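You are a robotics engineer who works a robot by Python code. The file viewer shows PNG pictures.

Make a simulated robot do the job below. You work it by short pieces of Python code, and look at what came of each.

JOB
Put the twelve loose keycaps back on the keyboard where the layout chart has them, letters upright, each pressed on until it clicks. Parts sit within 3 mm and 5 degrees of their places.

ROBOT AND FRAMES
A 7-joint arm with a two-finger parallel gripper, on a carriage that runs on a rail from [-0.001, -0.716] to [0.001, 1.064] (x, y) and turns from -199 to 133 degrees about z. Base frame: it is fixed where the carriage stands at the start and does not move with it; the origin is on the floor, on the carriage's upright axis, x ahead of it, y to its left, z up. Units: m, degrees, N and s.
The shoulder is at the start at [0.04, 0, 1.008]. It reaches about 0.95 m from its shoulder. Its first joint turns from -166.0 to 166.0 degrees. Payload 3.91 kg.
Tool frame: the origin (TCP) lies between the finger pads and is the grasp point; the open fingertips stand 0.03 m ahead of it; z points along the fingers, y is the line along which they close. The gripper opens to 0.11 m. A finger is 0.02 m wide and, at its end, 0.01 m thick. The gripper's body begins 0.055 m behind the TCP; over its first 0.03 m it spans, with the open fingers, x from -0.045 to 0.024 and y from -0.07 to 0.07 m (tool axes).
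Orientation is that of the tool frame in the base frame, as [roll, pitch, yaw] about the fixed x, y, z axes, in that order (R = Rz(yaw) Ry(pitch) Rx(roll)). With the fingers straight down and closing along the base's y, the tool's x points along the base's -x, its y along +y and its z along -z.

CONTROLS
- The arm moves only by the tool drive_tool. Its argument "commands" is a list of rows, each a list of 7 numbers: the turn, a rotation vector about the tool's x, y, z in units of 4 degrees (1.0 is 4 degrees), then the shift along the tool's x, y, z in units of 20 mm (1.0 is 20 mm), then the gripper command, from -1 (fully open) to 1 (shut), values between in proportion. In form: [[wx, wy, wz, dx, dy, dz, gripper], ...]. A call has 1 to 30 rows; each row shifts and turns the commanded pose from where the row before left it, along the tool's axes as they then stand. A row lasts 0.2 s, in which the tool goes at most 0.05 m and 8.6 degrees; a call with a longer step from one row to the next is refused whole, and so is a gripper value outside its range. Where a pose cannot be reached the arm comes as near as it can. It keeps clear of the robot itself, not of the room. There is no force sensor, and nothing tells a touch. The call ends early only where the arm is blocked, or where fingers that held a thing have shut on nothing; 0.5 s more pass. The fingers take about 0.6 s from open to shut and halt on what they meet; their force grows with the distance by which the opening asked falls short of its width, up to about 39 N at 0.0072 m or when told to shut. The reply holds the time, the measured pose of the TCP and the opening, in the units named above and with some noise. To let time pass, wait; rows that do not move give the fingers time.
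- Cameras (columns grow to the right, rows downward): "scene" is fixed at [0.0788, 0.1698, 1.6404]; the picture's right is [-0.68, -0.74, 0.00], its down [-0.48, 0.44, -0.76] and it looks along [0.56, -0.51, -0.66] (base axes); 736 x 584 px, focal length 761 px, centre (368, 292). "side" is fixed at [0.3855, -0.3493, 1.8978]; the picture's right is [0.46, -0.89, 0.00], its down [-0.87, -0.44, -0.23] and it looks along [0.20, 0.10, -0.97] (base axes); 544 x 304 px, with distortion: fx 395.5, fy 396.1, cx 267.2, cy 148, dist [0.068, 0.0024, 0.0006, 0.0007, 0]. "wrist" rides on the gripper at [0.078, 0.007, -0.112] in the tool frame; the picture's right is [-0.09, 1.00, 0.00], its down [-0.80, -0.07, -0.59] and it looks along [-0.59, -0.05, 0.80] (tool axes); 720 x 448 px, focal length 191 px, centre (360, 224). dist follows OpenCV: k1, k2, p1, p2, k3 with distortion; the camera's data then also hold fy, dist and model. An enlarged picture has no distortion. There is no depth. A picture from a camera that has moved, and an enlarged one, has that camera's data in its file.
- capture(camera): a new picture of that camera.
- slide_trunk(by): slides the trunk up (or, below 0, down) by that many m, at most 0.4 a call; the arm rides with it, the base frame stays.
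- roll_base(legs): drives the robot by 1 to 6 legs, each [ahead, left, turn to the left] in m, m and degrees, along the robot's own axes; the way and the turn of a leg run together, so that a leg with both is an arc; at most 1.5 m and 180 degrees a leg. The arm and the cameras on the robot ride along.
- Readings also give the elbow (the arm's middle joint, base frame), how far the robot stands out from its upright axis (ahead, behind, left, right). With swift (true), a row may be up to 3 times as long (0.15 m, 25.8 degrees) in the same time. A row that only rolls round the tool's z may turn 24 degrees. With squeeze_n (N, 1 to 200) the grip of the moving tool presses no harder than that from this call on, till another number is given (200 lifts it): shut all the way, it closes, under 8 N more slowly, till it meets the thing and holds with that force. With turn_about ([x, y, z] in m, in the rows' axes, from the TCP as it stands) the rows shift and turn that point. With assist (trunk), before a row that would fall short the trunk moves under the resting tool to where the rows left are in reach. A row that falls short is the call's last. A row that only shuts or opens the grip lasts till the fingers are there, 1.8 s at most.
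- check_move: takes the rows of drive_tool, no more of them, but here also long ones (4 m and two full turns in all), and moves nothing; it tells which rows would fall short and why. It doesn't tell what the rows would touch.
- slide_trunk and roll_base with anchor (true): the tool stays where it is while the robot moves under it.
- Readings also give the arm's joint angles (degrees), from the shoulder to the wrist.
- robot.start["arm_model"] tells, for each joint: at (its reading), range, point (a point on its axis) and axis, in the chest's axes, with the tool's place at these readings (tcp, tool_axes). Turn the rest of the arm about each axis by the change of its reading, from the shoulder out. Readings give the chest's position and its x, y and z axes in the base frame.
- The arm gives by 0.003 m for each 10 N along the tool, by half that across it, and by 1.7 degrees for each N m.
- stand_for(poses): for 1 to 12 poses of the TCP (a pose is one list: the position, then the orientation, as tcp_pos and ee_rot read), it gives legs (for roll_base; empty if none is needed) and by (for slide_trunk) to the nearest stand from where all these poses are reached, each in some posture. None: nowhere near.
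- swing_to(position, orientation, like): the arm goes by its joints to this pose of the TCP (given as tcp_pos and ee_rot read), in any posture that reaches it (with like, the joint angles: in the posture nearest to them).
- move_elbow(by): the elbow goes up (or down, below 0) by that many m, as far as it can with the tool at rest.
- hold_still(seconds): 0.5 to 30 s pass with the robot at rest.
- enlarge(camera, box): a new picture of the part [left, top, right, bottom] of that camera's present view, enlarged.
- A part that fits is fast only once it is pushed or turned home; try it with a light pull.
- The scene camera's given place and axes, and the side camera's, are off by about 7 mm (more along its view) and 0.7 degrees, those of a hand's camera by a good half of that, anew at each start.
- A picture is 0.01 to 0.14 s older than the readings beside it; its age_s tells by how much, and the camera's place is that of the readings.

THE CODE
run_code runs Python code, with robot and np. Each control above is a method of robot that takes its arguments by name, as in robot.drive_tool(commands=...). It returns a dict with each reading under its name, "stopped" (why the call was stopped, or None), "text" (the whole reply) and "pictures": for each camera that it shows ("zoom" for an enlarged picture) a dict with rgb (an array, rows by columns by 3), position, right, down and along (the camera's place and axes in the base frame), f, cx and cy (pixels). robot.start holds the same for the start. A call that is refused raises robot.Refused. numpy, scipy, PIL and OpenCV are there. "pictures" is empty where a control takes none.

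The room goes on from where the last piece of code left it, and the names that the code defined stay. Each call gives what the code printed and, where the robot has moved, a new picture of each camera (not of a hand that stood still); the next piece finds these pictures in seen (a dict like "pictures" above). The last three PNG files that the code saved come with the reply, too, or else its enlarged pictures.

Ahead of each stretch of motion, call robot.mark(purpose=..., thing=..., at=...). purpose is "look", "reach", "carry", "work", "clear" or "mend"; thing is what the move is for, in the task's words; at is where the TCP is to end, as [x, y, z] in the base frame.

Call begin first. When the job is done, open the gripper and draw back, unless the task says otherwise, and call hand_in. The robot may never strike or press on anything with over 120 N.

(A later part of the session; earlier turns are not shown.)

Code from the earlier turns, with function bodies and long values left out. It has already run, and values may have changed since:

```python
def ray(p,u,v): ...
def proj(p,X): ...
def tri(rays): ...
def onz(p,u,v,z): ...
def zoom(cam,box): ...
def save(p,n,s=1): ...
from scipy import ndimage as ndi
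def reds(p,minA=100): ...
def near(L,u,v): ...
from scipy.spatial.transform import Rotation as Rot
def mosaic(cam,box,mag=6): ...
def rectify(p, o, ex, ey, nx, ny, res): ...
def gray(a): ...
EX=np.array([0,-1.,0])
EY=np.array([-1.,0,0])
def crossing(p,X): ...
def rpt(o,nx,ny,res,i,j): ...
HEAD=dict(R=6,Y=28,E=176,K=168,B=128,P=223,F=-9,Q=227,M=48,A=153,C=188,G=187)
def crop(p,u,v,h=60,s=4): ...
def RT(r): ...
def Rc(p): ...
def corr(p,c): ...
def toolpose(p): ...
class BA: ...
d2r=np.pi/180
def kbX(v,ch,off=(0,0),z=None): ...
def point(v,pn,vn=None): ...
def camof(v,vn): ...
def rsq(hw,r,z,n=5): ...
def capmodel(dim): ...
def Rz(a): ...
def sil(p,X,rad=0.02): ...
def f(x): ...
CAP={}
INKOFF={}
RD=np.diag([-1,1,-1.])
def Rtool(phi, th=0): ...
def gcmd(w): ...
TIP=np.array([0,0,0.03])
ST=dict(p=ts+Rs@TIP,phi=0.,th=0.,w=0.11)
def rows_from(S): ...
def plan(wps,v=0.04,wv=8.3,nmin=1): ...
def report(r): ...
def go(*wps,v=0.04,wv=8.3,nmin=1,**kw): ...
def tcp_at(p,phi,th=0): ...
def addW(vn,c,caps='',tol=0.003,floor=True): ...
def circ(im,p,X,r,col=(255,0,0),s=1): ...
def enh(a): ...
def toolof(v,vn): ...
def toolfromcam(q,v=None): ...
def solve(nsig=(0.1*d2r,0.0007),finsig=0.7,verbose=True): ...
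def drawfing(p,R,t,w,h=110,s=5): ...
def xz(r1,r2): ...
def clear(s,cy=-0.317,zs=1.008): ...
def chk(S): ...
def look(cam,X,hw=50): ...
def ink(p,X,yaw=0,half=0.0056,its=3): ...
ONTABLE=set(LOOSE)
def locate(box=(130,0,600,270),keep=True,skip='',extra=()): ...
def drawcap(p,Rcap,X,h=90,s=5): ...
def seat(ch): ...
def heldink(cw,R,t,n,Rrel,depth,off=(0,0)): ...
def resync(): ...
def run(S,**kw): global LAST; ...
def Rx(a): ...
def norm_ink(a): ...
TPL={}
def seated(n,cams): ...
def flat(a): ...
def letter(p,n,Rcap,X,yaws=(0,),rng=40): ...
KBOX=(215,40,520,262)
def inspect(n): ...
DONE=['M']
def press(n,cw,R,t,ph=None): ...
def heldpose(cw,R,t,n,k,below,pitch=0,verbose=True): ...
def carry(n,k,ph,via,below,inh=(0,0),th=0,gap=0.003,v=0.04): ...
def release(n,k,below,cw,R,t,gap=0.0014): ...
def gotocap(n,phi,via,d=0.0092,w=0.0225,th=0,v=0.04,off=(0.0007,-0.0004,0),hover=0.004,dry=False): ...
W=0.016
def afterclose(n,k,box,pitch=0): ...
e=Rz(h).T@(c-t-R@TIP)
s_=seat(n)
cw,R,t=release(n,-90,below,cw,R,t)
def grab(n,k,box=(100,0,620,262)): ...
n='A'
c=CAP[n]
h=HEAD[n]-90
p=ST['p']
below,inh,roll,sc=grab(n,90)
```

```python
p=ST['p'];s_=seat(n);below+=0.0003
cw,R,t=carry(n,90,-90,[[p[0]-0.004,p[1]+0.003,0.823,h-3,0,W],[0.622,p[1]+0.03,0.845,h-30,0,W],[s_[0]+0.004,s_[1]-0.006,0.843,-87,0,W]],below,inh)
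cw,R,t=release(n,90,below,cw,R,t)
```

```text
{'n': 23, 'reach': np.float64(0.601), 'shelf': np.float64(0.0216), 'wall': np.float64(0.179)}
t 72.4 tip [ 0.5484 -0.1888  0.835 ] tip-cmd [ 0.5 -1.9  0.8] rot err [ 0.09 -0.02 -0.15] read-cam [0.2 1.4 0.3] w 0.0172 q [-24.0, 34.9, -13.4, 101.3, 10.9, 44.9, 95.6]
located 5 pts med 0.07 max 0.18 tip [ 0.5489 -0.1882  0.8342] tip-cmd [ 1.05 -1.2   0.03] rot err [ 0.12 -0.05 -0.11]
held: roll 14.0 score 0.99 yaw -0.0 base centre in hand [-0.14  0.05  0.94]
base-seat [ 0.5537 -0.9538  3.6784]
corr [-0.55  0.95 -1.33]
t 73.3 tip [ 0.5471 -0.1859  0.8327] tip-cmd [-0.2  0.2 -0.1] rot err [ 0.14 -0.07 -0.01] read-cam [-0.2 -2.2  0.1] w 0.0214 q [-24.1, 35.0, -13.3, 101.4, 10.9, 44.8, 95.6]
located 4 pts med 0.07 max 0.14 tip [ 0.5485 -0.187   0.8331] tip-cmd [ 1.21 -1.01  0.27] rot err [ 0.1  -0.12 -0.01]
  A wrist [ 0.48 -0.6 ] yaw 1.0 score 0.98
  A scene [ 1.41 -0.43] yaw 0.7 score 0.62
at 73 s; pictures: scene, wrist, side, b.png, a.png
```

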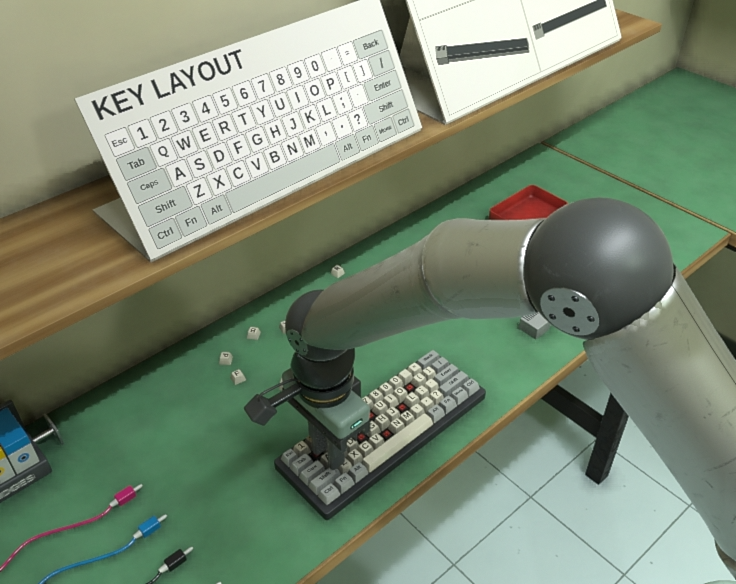

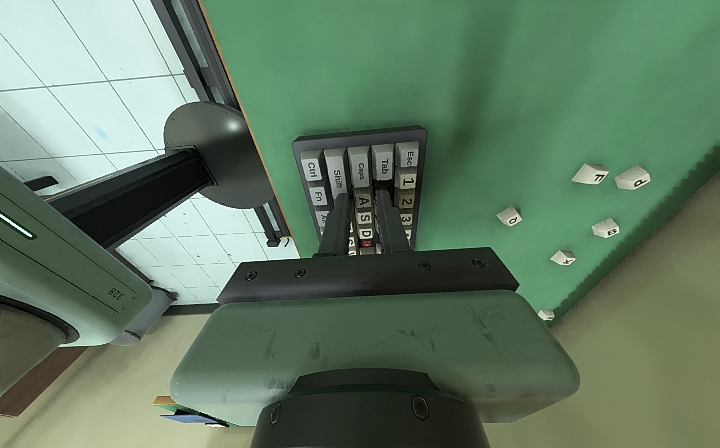

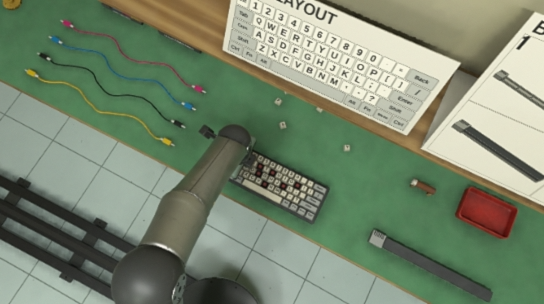

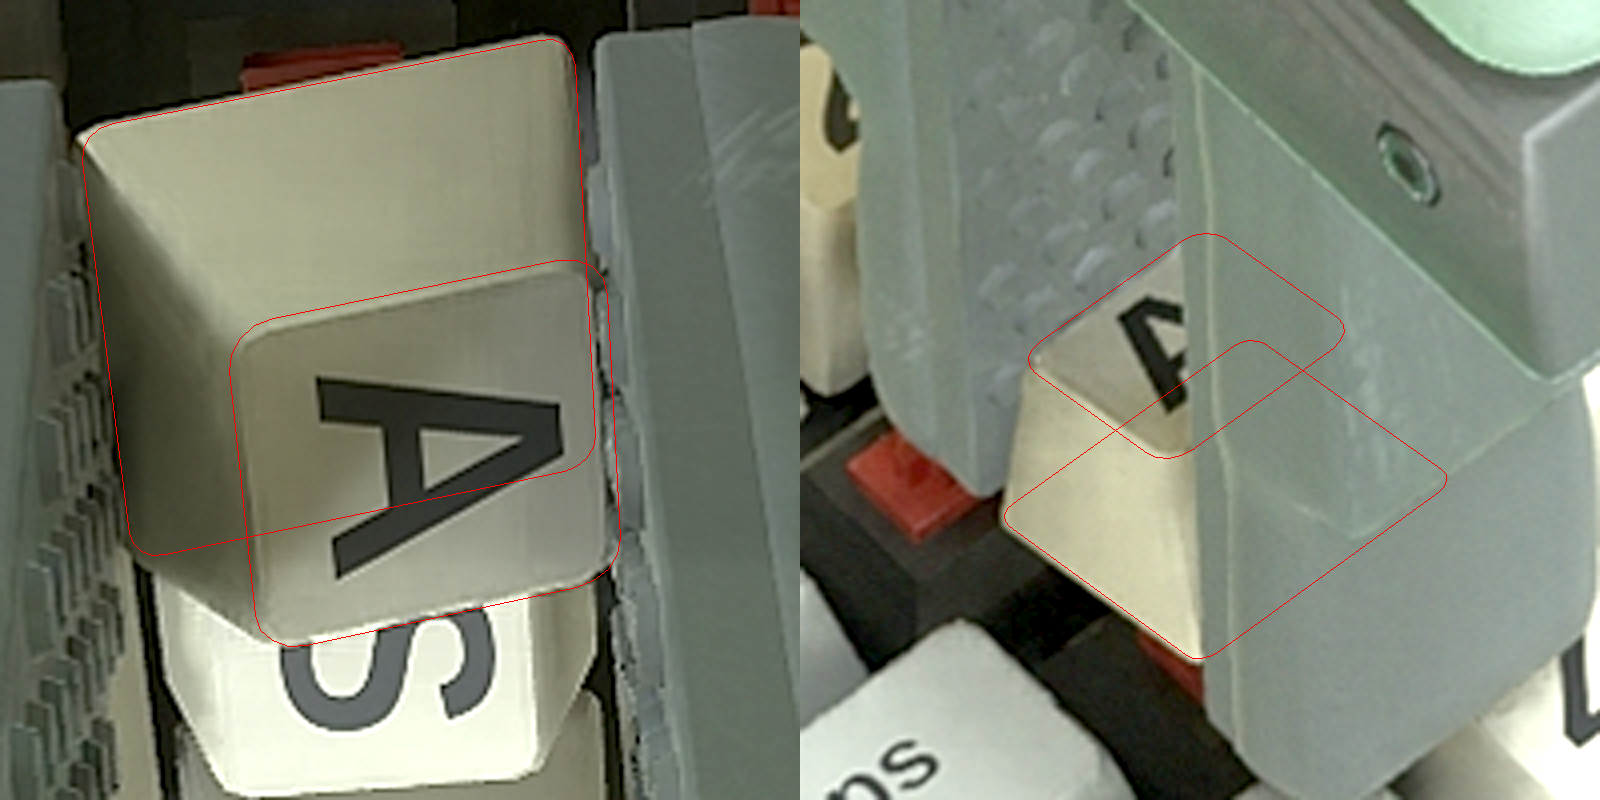

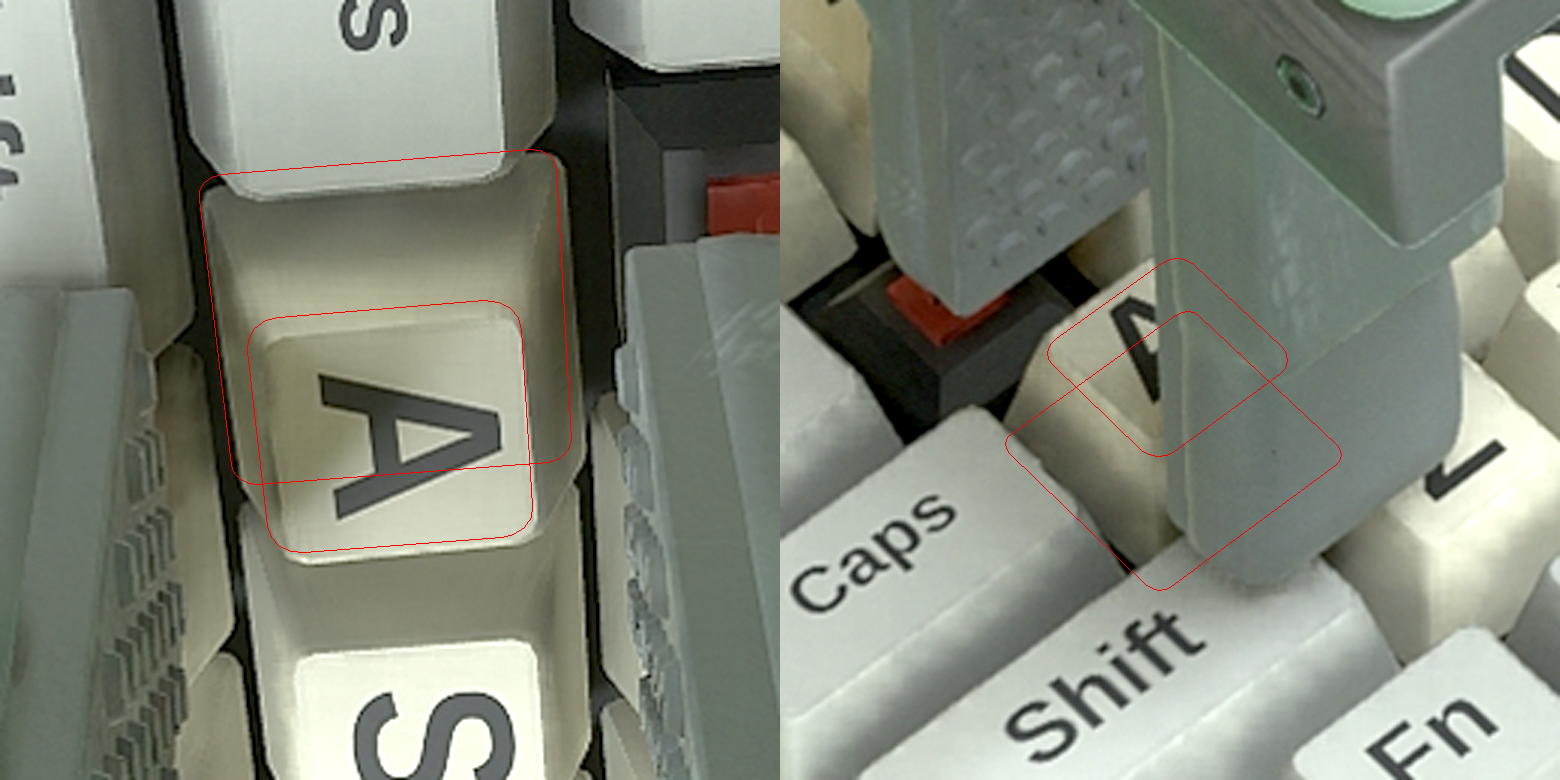

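```python
press('A',cw,R,t)
def tipfor(c,phi,th,d,back=0.0015):
    # tip centre so that the lowest pad corner is d below the cap top, near the cap's middle
    if th==0: return c-[0,0,d]
    R=Rtool(phi,th);sg=np.sign(th)
    return c-[0,0,d]-sg*0.01*R[:,0]-Rz(phi)@np.array([sg*back,0,0])
OPT={'Q':(HEAD['Q']-270,1),'Y':(HEAD['Y'],1),'F':(HEAD['F'],1),'K':(HEAD['K'],-1),'P':(HEAD['P']-270,1),'B':(HEAD['B']-90,1),'R':(HEAD['R'],1)}
for zs in (1.008,0.93,0.86):
  print('zs',zs)
  for n,(ph,sg) in OPT.items():
    o=[]
    for th in (0,10,15,20,25,30,35,40):
        a=clear(np.r_[tipfor(CAP[n],ph,sg*th,-0.003),ph,sg*th,0.0225],zs=zs);o.append('%d:%3d/%3d/%3d'%(th,a['reach']*1000,max(a['shelf'],-.099)*1000,max(a['wall'],-.099)*1000))
    print(n,' '.join(o))
```

```text
t 74.7 tip [ 0.5473 -0.1867  0.8324] tip-cmd [ 0.2 -0.7  6.2] rot err [ 0.11 -0.2   0.  ] read-cam [0.6 0.4 0.5] w 0.0 q [-24.1, 35.1, -13.3, 101.5, 11.0, 44.4, 95.6]
located 5 pts med 0.06 max 0.17 tip [ 0.5485 -0.187   0.832 ] tip-cmd [ 1.3  -0.91  5.82] rot err [ 0.15 -0.24 -0.03]
PRESSED A tip-seat [0.09 0.1  0.55]
zs 1.008
Q 0:673/ -5/115 10:654/  4/120 15:643/ 14/125 20:633/ 26/130 25:623/ 39/136 30:614/ 53/141 35:605/ 68/147 40:598/ 84/151
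Y 0:700/-11/ 99 10:674/ -1/105 15:658/  9/113 20:642/ 22/120 25:627/ 37/128 30:613/ 54/131 35:600/ 72/132 40:588/ 90/133
F 0:737/ -6/ 71 10:706/ -9/ 78 15:687/ -2/ 86 20:668/  8/ 94 25:650/ 22/101 30:632/ 38/102 35:616/ 56/103 40:601/ 74/104
K 0:763/-99/-99 10:731/-10/ -9 15:712/-11/  3 20:692/ -5/ 17 25:673/  5/ 31 30:655/ 18/ 45 35:638/ 34/ 60 40:622/ 50/ 66
P 0:778/-99/-99 10:760/-99/-99 15:749/-99/-99 20:738/  5/ 30 25:728/  7/ 35 30:719/ 14/ 41 35:711/ 24/ 46 40:703/ 37/ 50
B 0:787/-99/-99 10:761/-99/-99 15:744/-99/-99 20:728/ -4/ 21 25:713/ -1/ 27 30:698/  6/ 33 35:684/ 16/ 34 40:672/ 28/ 35
R 0:824/-99/-99 10:793/-99/-99 15:774/-99/-99 20:755/-99/-99 25:736/  9/ 17 30:718/ 11/ 18 35:702/ 21/ 19 40:686/ 33/ 20
zs 0.93
Q 0:682/  0/115 10:663/  8/120 15:652/ 17/125 20:641/ 28/130 25:630/ 40/136 30:620/ 54/141 35:611/ 70/147 40:602/ 86/151
Y 0:709/ -2/ 99 10:683/  4/105 15:666/ 13/113 20:650/ 24/120 25:635/ 39/128 30:620/ 55/131 35:605/ 73/132 40:592/ 91/133
F 0:745/-99/-99 10:714/  0/ 78 15:695/  4/ 86 20:676/ 13/ 94 25:657/ 26/101 30:639/ 42/102 35:621/ 59/103 40:604/ 77/104
K 0:771/-99/-99 10:739/  6/ -9 15:719/  0/  3 20:700/  4/ 17 25:680/ 13/ 31 30:661/ 25/ 45 35:643/ 40/ 60 40:625/ 56/ 66
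P 0:786/-99/-99 10:768/-99/-99 15:756/-99/-99 20:745/-99/-99 25:735/ 19/ 35 30:725/ 24/ 41 35:715/ 33/ 46 40:707/ 45/ 50
B 0:795/-99/-99 10:768/-99/-99 15:752/-99/-99 20:735/ 10/ 21 25:719/ 10/ 27 30:704/ 16/ 33 35:689/ 26/ 34 40:675/ 38/ 35
R 0:832/-99/-99 10:801/-99/-99 15:781/-99/-99 20:762/-99/-99 25:743/-99/-99 30:724/ 22/ 18 35:706/ 30/ 19 40:689/ 42/ 20
zs 0.86
Q 0:697/  5/115 10:679/ 11/120 15:667/ 19/125 20:656/ 28/130 25:645/ 40/136 30:634/ 54/141 35:624/ 70/147 40:614/ 86/151
Y 0:723/  6/ 99 10:698/  9/105 15:682/ 15/113 20:665/ 26/120 25:649/ 39/128 30:634/ 55/131 35:619/ 73/132 40:604/ 91/133
F 0:759/-99/-99 10:729/  9/ 78 15:710/ 11/ 86 20:690/ 18/ 94 25:671/ 29/101 30:652/ 43/102 35:634/ 60/103 40:616/ 78/104
K 0:785/-99/-99 10:753/-99/-99 15:734/ 14/  3 20:714/ 14/ 17 25:694/ 20/ 31 30:674/ 31/ 45 35:655/ 44/ 60 40:637/ 60/ 66
P 0:799/-99/-99 10:781/-99/-99 15:770/-99/-99 20:758/-99/-99 25:747/-99/-99 30:737/ 35/ 41 35:726/ 42/ 46 40:717/ 53/ 50
B 0:808/-99/-99 10:782/-99/-99 15:765/-99/-99 20:749/-99/-99 25:732/ 24/ 27 30:716/ 27/ 33 35:701/ 35/ 34 40:686/ 46/ 35
R 0:844/-99/-99 10:814/-99/-99 15:794/-99/-99 20:774/-99/-99 25:755/-99/-99 30:736/ 35/ 18 35:717/ 39/ 19 40:700/ 50/ 20
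at 75 s; pictures: scene, wrist, side, 1094_zoom.png, 1095_zoom.png, 1096_zoom.png
```

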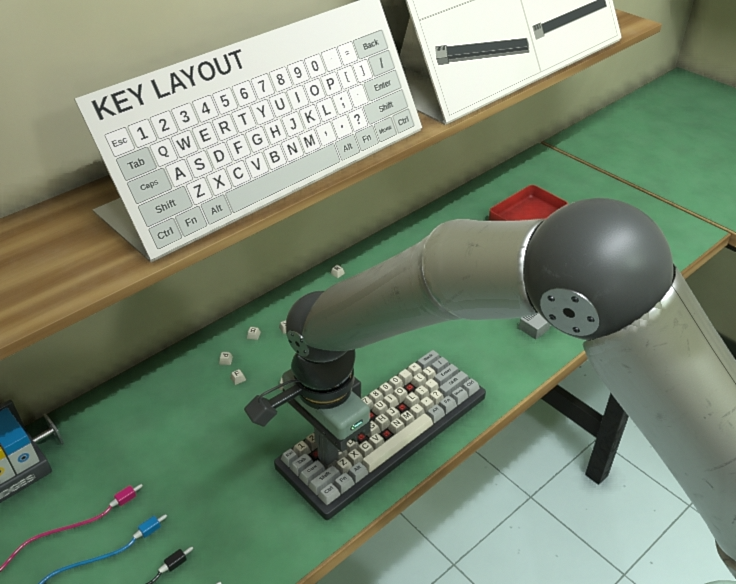

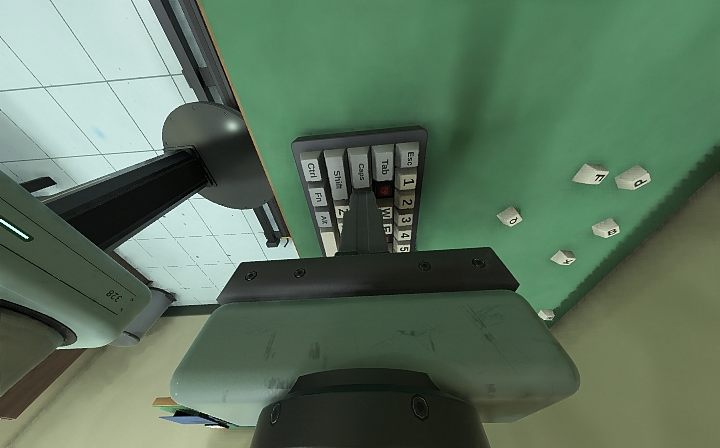

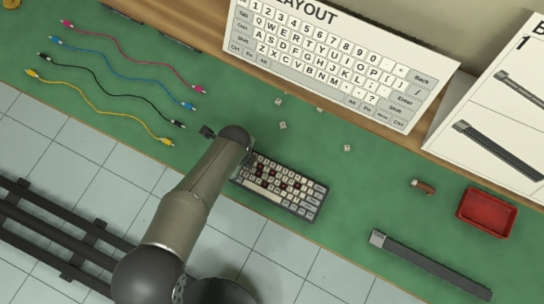

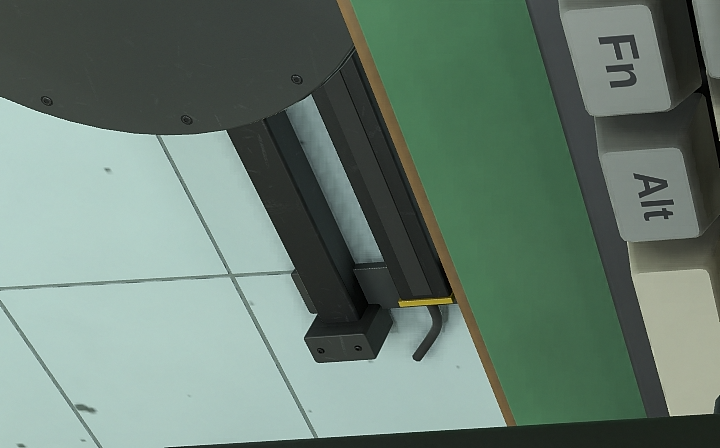

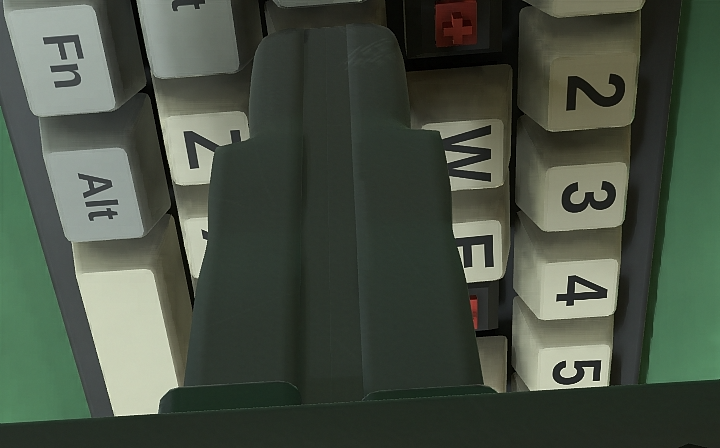

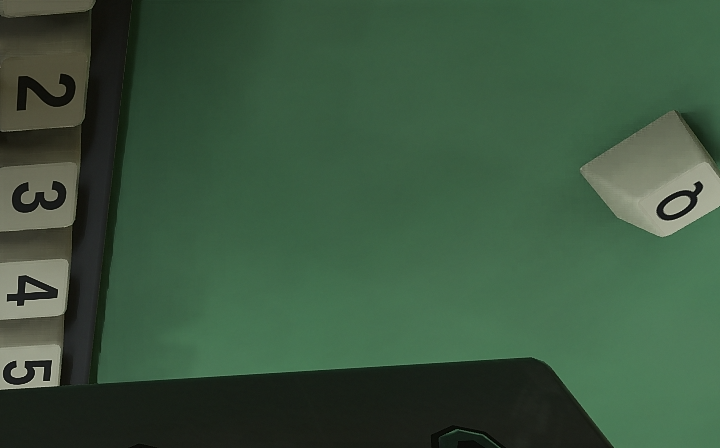

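```python
BACK=0.0015
def gp(R,t):
    th=ST['th']
    if abs(th)<0.01: return t+R@TIP
    sg=np.sign(th);return t+R@TIP+sg*0.01*R[:,0]+Rz(ST['phi'])@np.array([sg*BACK,0,0])
def G(x,y,z,ph,th,w): return np.r_[tipfor(np.array([x,y,z]),ph,th,0),ph,th,w]
def gotocap(n,phi,via,d=0.0093,w=0.0225,th=0,v=0.04,off=(0.0007,-0.0004,0),hover=0.004,dry=False,backin=0.004):
    c=CAP[n]-np.array(off);b=-np.sign(th)*backin*Rz(phi)[:,0]
    S=plan(via+[G(*(c+b+[0,0,hover]),phi,th,w),G(*(c-[0,0,d]),phi,th,w)],v=v);S[:,5]=np.where(S[:,5]>0.004,w,0)
    k=chk(S);print(k,robot.check_move(commands=rows_from(S[:30]))['text'])
    if dry: return S
    assert k['shelf']>0.008 and k['wall']>0.01
    robot.mark(purpose='reach',thing='keycap '+n,at=tcp_at(tipfor(CAP[n],phi,th,d),phi,th))
    return run(S)
def pregrab(n,box=(60,0,660,270)):
    c=CAP[n];h=ST['phi']
    cw,R,t=locate(box=box);e=Rz(h).T@(c-gp(R,t));print('cap-grip',(e*1000).round(2))
    if DONE: seated(DONE[-1],[look('scene',seat(DONE[-1]))])
    save(np.hstack([drawcap(cw,Rz(h),c,s=3,h=130),drawcap(look('scene',c),Rz(h),c,s=3,h=130)]),'a.png')
    return e
n='Q';c=CAP[n];h=OPT[n][0];th=18;p=ST['p']
r=gotocap(n,h,[[p[0],p[1],0.838,-90,0,0],[p[0]+0.03,p[1]-0.006,0.849,-80,5,0.0225],G(c[0]-0.04,c[1]+0.02,0.832,h-3,th,0.0225)],th=th,off=(0.0012,0.0,0))
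e=pregrab(n)
```

```text
{'n': 11, 'reach': np.float64(0.636), 'shelf': np.float64(0.0217), 'wall': np.float64(0.1299)} every row is in reach
t 77.4 tip [ 0.7122 -0.2453  0.8014] tip-cmd [-0.7 -0.9 -1.4] rot err [ 0.28  0.1  -0.12] read-cam [-1.4  1.1  3. ] w 0.023 q [-18.0, 52.8, -11.8, 74.2, -8.2, 44.6, 64.6]
located 18 pts med 0.15 max 0.34 tip [ 0.7122 -0.2441  0.8025] tip-cmd [-0.71  0.31 -0.28] rot err [ 0.22  0.1  -0.17]
cap-grip [1.53 1.16 9.54]
  A scene [0.2  0.18] yaw 1.0 score 1.0
at 77 s; pictures: scene, wrist, side, a.png
```

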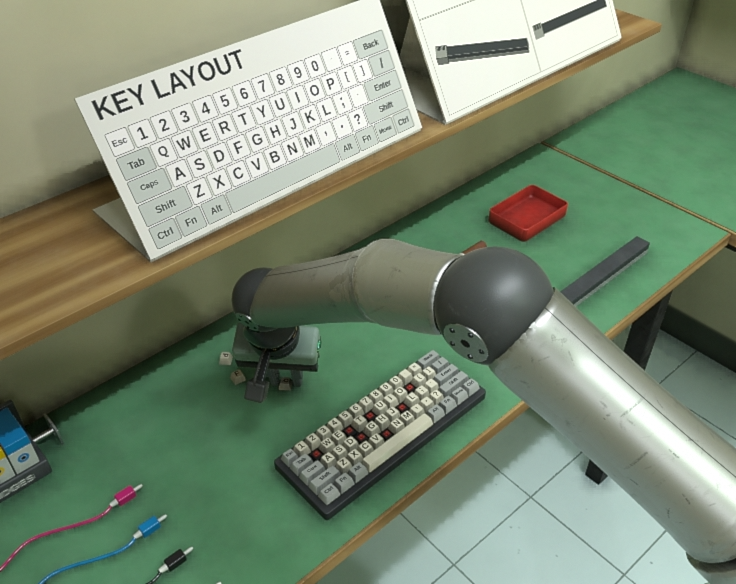

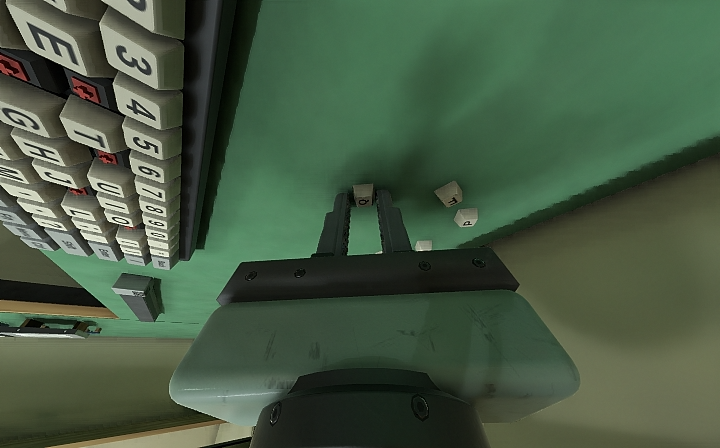

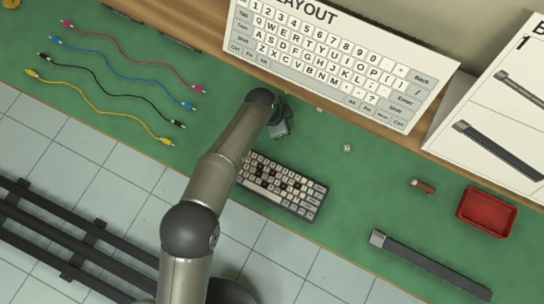

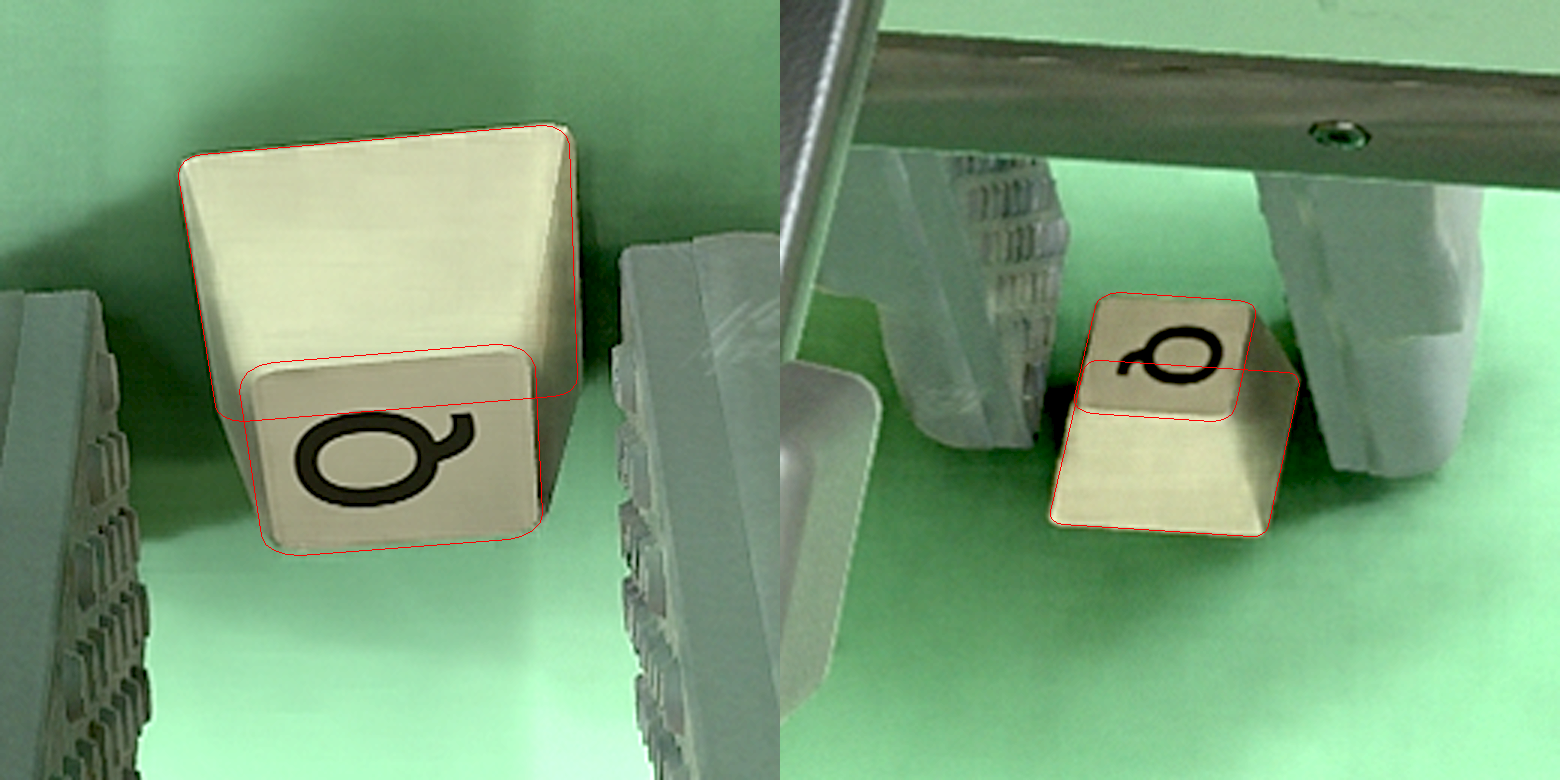

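```python
def Ry(a): return Rot.from_euler('y',a,degrees=True).as_matrix()
def letterpitch(p,n,Rcap,X,axis):
    T,m=TPL[n];tv=ndi.gaussian_filter(T,1.5)[m];tv=(tv-tv.mean())/tv.std();Xi=X+Rcap@INKOFF[n]
    def f(x):
        Rr=Rot.from_rotvec(axis*x[3]*d2r).as_matrix()@Rcap@Rz(x[2]);g=ndi.gaussian_filter(flat(rectify(p,Xi+Rcap@np.array([x[0],x[1],0])*0.0001,Rr@EX,Rr@EY,150,150,0.0001)),1.5)[m]
        return -(g-g.mean())/(g.std()+1e-6)-tv
    x=np.zeros(4)
    for it in range(14):
        e=f(x);J=np.stack([(f(x+d)-f(x-d))/2 for d in np.eye(4)],1);x=x-np.clip(np.linalg.lstsq(J,e,rcond=None)[0],-3,3)
    return x[3],x[2],1-(f(x)**2).mean()/2
def heldpose(cw,R,t,n,k,below,pitch=None,verbose=True):
    pitch=PITCH if pitch is None else pitch
    F=R@Rtool(0,ST['th']).T;roll=0.;g=gp(R,t);x0=0
    for it in range(5):
        side=1 if roll>=0 else -1
        Rr=Ry(pitch)@Rx(-roll);Rcap=F@Rr@Rz(k)
        edge=Rr@np.array([0,side*0.009,-0.011]);bc=Rr@np.array([0,0,-0.011])
        X=g+F@np.array([x0-bc[0],-bc[1],-below-edge[2]])
        X,y,sc=letter(cw,n,Rcap,X,rng=55 if it==0 else 30)
        e=F.T@(X-g)+bc;x0=e[0]
        if it<4: roll=float(np.clip(roll+np.degrees((e[1]-0.00005)/0.011),-14.5,14.5))
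    if verbose: print('held: roll',round(roll,1),'score',round(float(sc),2),'yaw',round(y,1),'base centre in hand',(e*1000).round(2),'pitch/yaw/score',np.round(letterpitch(cw,n,Rcap,X,F[:,1]),2))
    return Rcap,X,roll,sc
PITCH=0
def afterclose(n,k,box=(60,0,660,270)):
    c=CAP[n];h=ST['phi']
    cw,R,t=locate(box=box,keep=False);e=Rz(h).T@(c-gp(R,t));print('cap-grip',(e*1000).round(2))
    Rcap,X,roll,sc=heldpose(cw,R,t,n,k,0.0015,verbose=False)
    v=Rz(h).T@(X-cw['position']);ex=(Rz(h).T@(X-c))[0];below=0.0015-ex/(v[0]/-v[2]) if abs(v[0]/v[2])>0.3 else 0.011-e[2]
    print('below est',round(below*1000,2),'bench',round((0.011-e[2])*1000,2))
    below=float(np.clip(below,0.0003,max(0.0008,0.011-e[2]+0.0002)))
    Rcap,X,roll,sc=heldpose(cw,R,t,n,k,below)
    sc_=look('scene',c);Xs,y,s2=letter(sc_,n,Rcap,X)
    if s2>0.9: X3,ee=tri([ray(cw,*proj(cw,X)[0]),ray(sc_,*proj(sc_,Xs)[0])]);print('scene says below',round((below-(X3-X)[2])*1000,2),np.round(np.array(ee)*1000,2))
    save(np.hstack([drawcap(cw,Rcap,X,s=4,h=100),drawcap(sc_,Rcap,X,s=4,h=100)]),'b.png')
    inh=Rz(h).T@(X-Rcap[:,2]*0.011-gp(R,t))
    return below,inh,roll,sc
def closeon(n,k,e,xtol=0.0017):
    h=ST['phi'];assert np.linalg.norm(e[:2])<0.0035
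    dx=e[0] if abs(e[0])>xtol else 0
    dy=0 if 0.00035<abs(e[1])<0.0014 else e[1]-np.sign(e[1])*0.0007
    dz=0 if e[2]>0.0092 else e[2]-0.0096
    p=ST['p']+Rz(h)@np.array([dx,dy,dz]);print('fix',np.array([dx,dy,dz])*1000)
    if dx or dy or dz:
        run([np.r_[p,h,ST['th'],ST['w']]])
        cw,R,t=locate(box=(60,0,660,270),keep=False);e=Rz(h).T@(CAP[n]-gp(R,t));print('cap-grip',(e*1000).round(2))
        if e[2]<0.009: p=p+[0,0,e[2]-0.0095];run([np.r_[p,h,ST['th'],ST['w']]])
    ONTABLE.discard(n)
    run([np.r_[p,h,ST['th'],W]])
    return afterclose(n,k)
cw,R,t=locate(box=(60,0,660,270),keep=False);print(letterpitch(cw,n,Rz(HEAD[n]),c,Rz(h)[:,1]))
below,inh,roll,sc=closeon(n,-90,e)
```

```text
located 18 pts med 0.18 max 0.35 tip [ 0.7122 -0.2441  0.8025] tip-cmd [-0.71  0.3  -0.28] rot err [ 0.21  0.09 -0.16]
(np.float64(-0.6103704906417988), np.float64(-0.09413157642120495), np.float32(0.97808))
fix [0 0 0]
t 77.9 tip [ 0.7122 -0.2452  0.8014] tip-cmd [-0.7 -0.9 -1.4] rot err [ 0.28  0.07 -0.12] read-cam [-1.3  1.1  3.1] w 0.0172 q [-18.0, 52.8, -11.8, 74.2, -8.2, 44.6, 64.6]
located 17 pts med 0.17 max 0.43 tip [ 0.7121 -0.2441  0.8025] tip-cmd [-0.81  0.3  -0.28] rot err [ 0.23  0.09 -0.17]
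cap-grip [1.6  1.24 9.55]
below est 0.58 bench 1.45
held: roll -11.8 score 0.96 yaw 0.2 base centre in hand [1.59 0.05 1.28] pitch/yaw/score [-1.88 -0.7   0.97]
scene says below 0.6 [0.01 0.01]
at 78 s; pictures: scene, wrist, side, b.png
```

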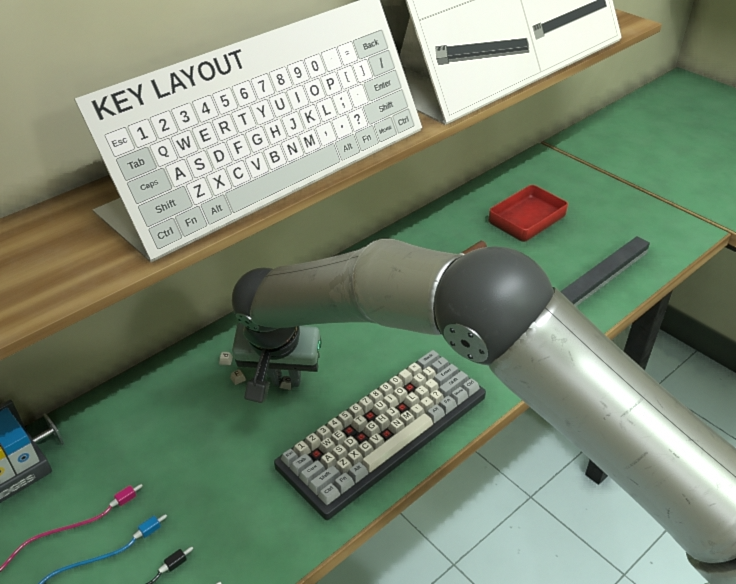

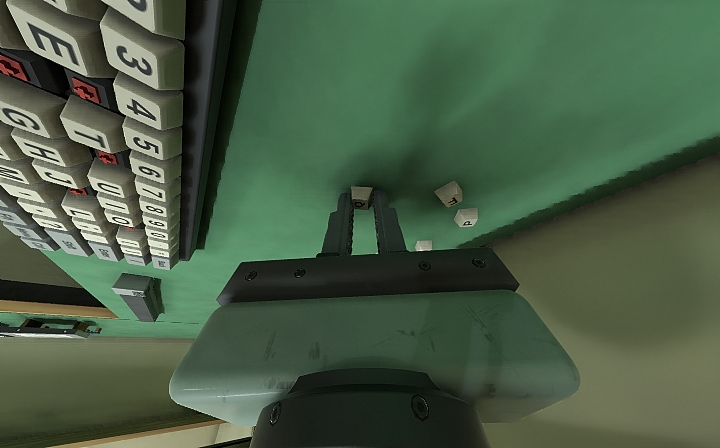

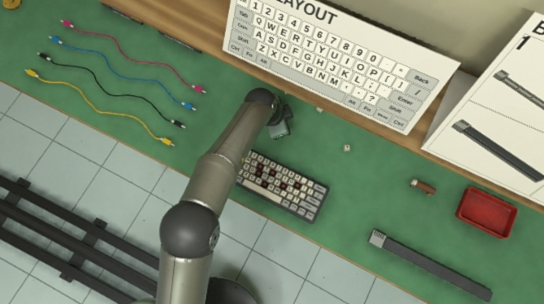

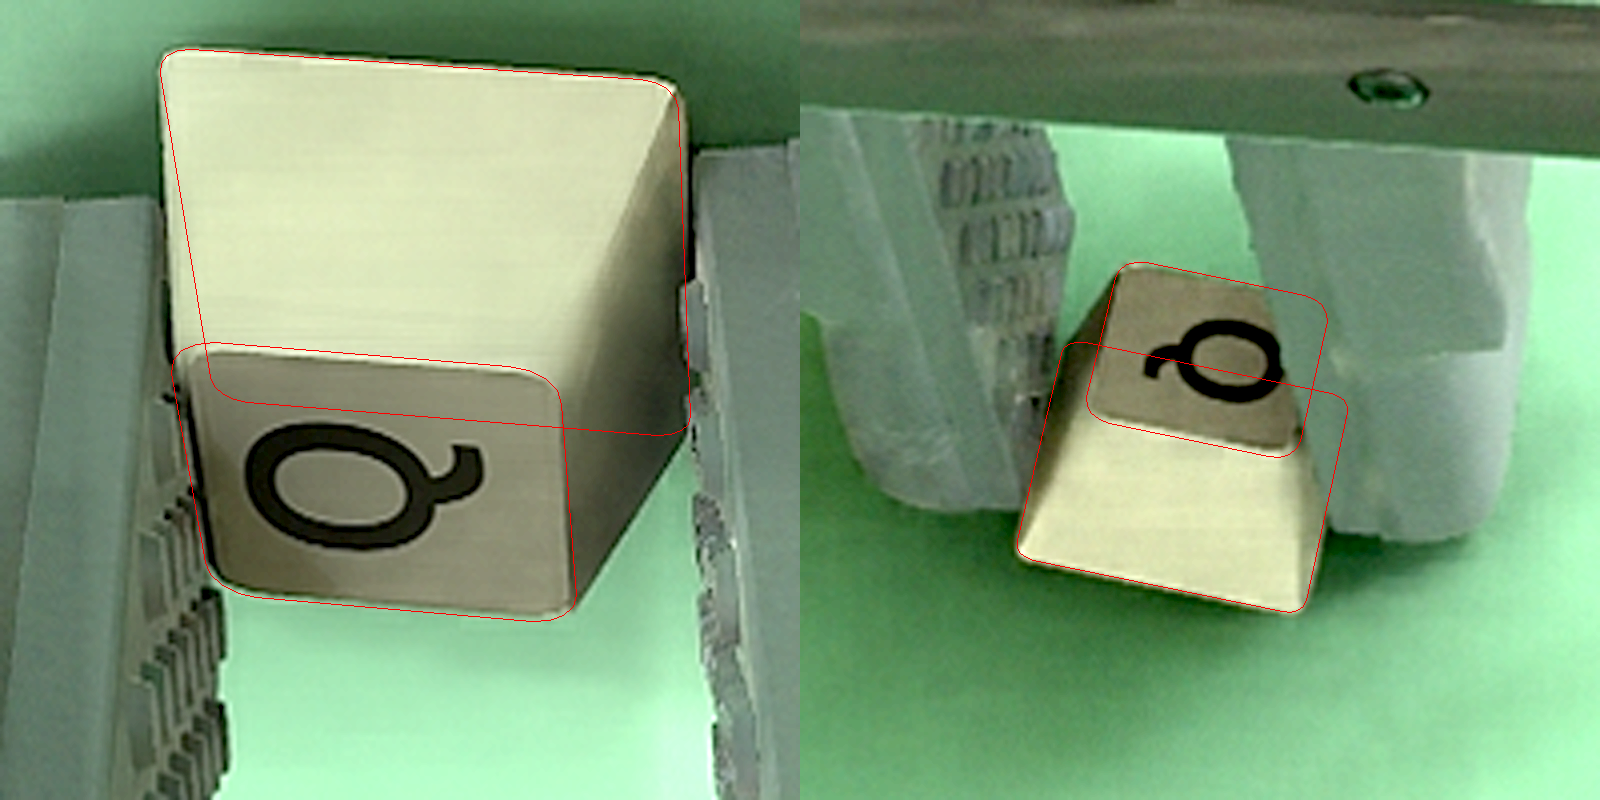

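```python
def carry(n,k,ph,via,below,inh=(0,0),th=0,gap=0.003,v=0.04,box=None,dry=False):
    s_=seat(n);q=s_-Rz(ph)@np.r_[inh[:2],0]-np.array([0.0004,-0.0004,0.0002])
    S=plan(via+[G(*(q+[0,0,gap]),ph,th,W)],v=v);kk=chk(S);print(kk,robot.check_move(commands=rows_from(S[1::2] if len(S)>30 else S))['text']);assert kk['shelf']>0.009 and kk['wall']>0.01
    if dry: return S
    robot.mark(purpose='carry',thing='keycap '+n,at=tcp_at(tipfor(q+[0,0,0.0014],ph,th,0),ph,th))
    r=run(S)
    cw,R,t=locate(box=box or KBOX);Rcap,X,roll,sc=heldpose(cw,R,t,n,k,below);print('base-seat',(X-Rcap[:,2]*0.011-s_)*1000)
    sc_=look('scene',s_);Xs,y,s2=letter(sc_,n,Rcap,X)
    if s2>0.9: X3,ee=tri([ray(cw,*proj(cw,X)[0]),ray(sc_,*proj(sc_,Xs)[0])]);print('scene says below',round((below-(X3-X)[2])*1000,2),np.round(np.array(ee)*1000,2))
    save(np.hstack([drawcap(cw,Rcap,X,s=4,h=100),drawcap(sc_,Rcap,X,s=4,h=100)]),'b.png')
    return cw,R,t
def release(n,k,below,cw,R,t,gap=0.0015):
    s_=seat(n);Rcap,X,roll,sc=heldpose(cw,R,t,n,k,below,verbose=False);e=X-Rcap[:,2]*0.011-s_;tip=gp(R,t)
    p=ST['p']+[-e[0],-e[1],s_[2]+gap-tip[2]];print('corr',((p-ST['p'])*1000).round(2))
    assert sc>0.85 and np.linalg.norm(e[:2])<0.003
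    run([np.r_[p,ST['phi'],ST['th'],ST['w']],np.r_[p,ST['phi'],ST['th'],ST['w']],np.r_[p,ST['phi'],ST['th'],0.0215]])
    return inspect(n)
p=gp(Rtool(ST['phi'],ST['th']),ST['p']-Rtool(ST['phi'],ST['th'])@TIP);s_=seat(n)
def here(): R=Rtool(ST['phi'],ST['th']);return gp(R,ST['p']-R@TIP)
cw,R,t=carry(n,-90,90,[G(p[0]-0.008,p[1]+0.003,0.814,h+2,th,W),G(0.66,p[1]+0.02,0.838,h+35,th,W),G(0.62,p[1]+0.035,0.845,h+75,th,W),G(s_[0]+0.003,s_[1]-0.004,0.843,87,th,W)],below,inh,th=th)
```

```text
{'n': 21, 'reach': np.float64(0.629), 'shelf': np.float64(0.027), 'wall': np.float64(0.1369)} every row is in reach
t 82.6 tip [ 0.5684 -0.1769  0.8381] tip-cmd [ 1.4 -1.4  0.7] rot err [-0.    0.06 -0.16] read-cam [-0.8  0.9  0.6] w 0.0172 q [27.6, 46.8, 49.4, 99.7, -23.1, 44.3, -63.2]
located 9 pts med 0.09 max 0.31 tip [ 0.5682 -0.1771  0.8373] tip-cmd [ 1.24 -1.58  0.  ] rot err [-0.05  0.09 -0.15]
held: roll -11.8 score 0.97 yaw 0.1 base centre in hand [1.44 0.05 1.27] pitch/yaw/score [-1.76 -0.63  0.98]
base-seat [ 0.8064 -1.3368  4.08  ]
at 83 s; pictures: scene, wrist, side, b.png
```

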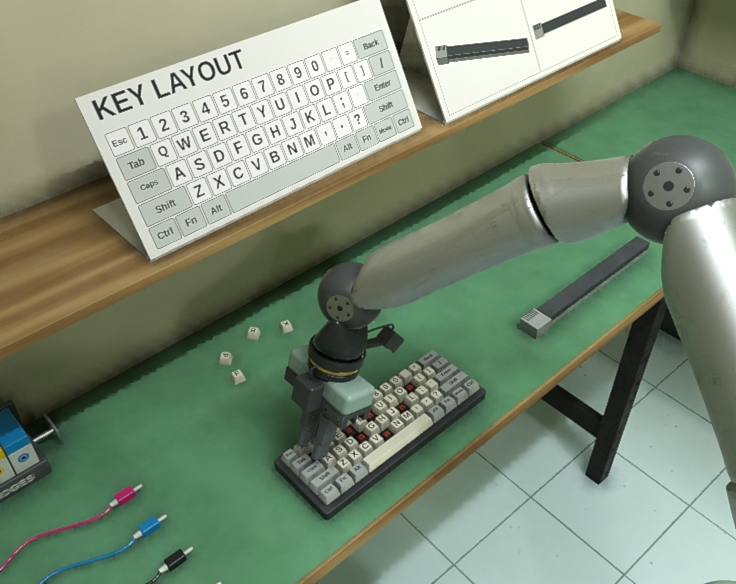

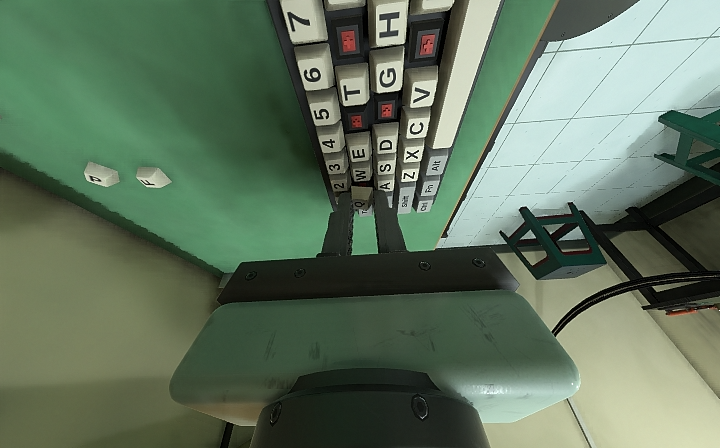

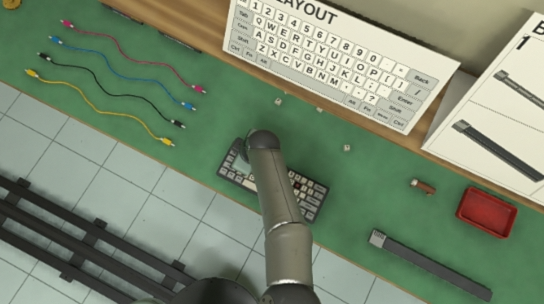

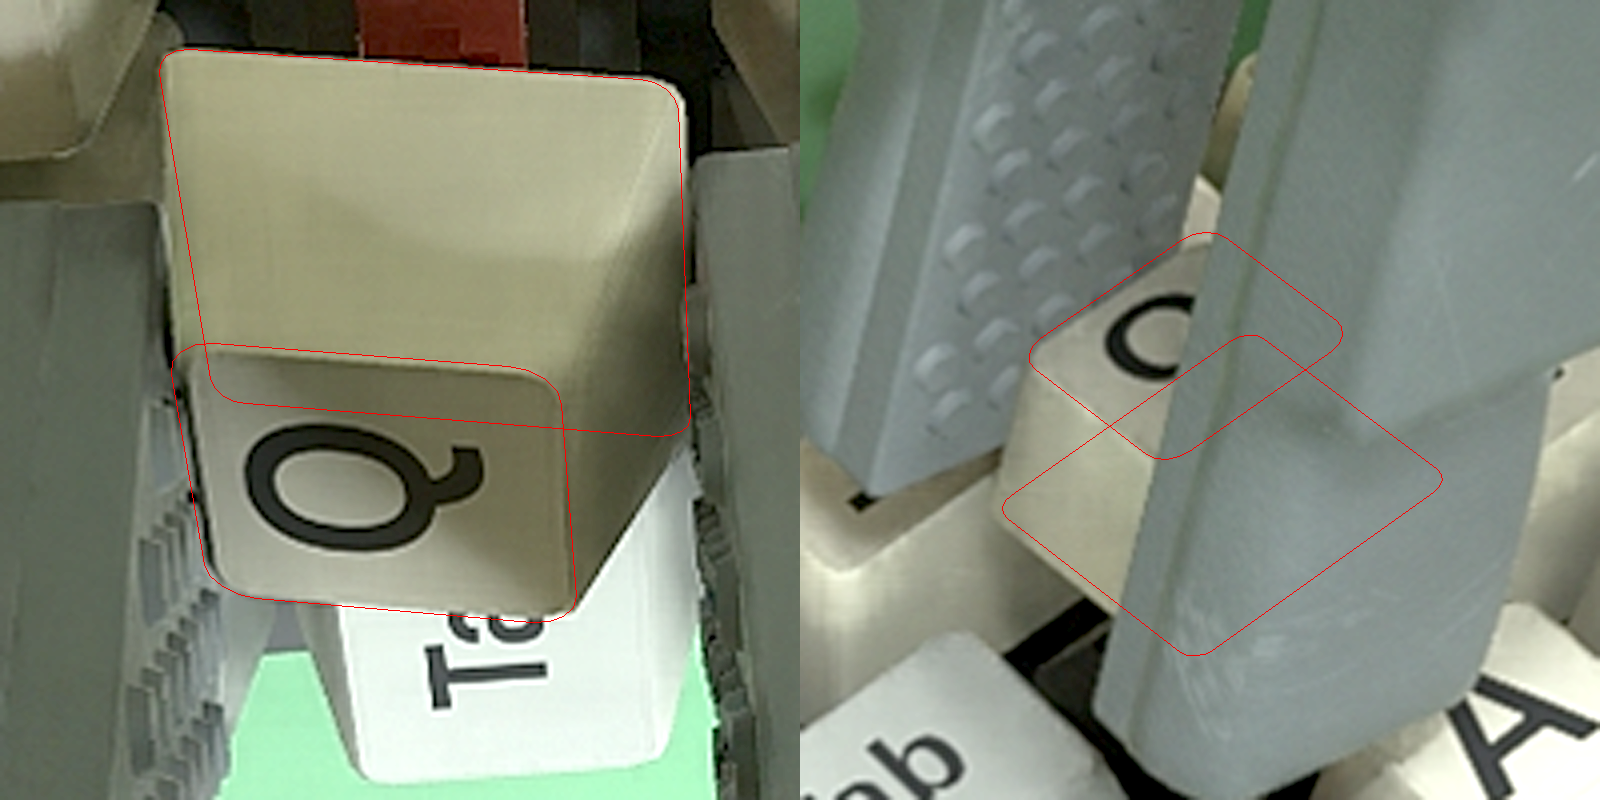

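```python
cw,R,t=release(n,-90,below+0.0002,cw,R,t)
```

```text
corr [-0.81  1.12 -1.31]
t 83.4 tip [ 0.5674 -0.175   0.8366] tip-cmd [ 1.3 -0.6  0.5] rot err [ 0.    0.07 -0.22] read-cam [-0.8 -0.1  0.7] w 0.0211 q [27.4, 46.8, 49.2, 99.9, -23.1, 44.1, -62.9]
located 9 pts med 0.09 max 0.37 tip [ 0.5676 -0.176   0.8362] tip-cmd [ 1.39 -1.64  0.2 ] rot err [-0.07  0.12 -0.25]
  Q wrist [0.39 1.27] yaw -2.7 score 0.98
  Q scene [ 1.11 -0.13] yaw -12.3 score 0.41
at 83 s; pictures: scene, wrist, side, a.png
```

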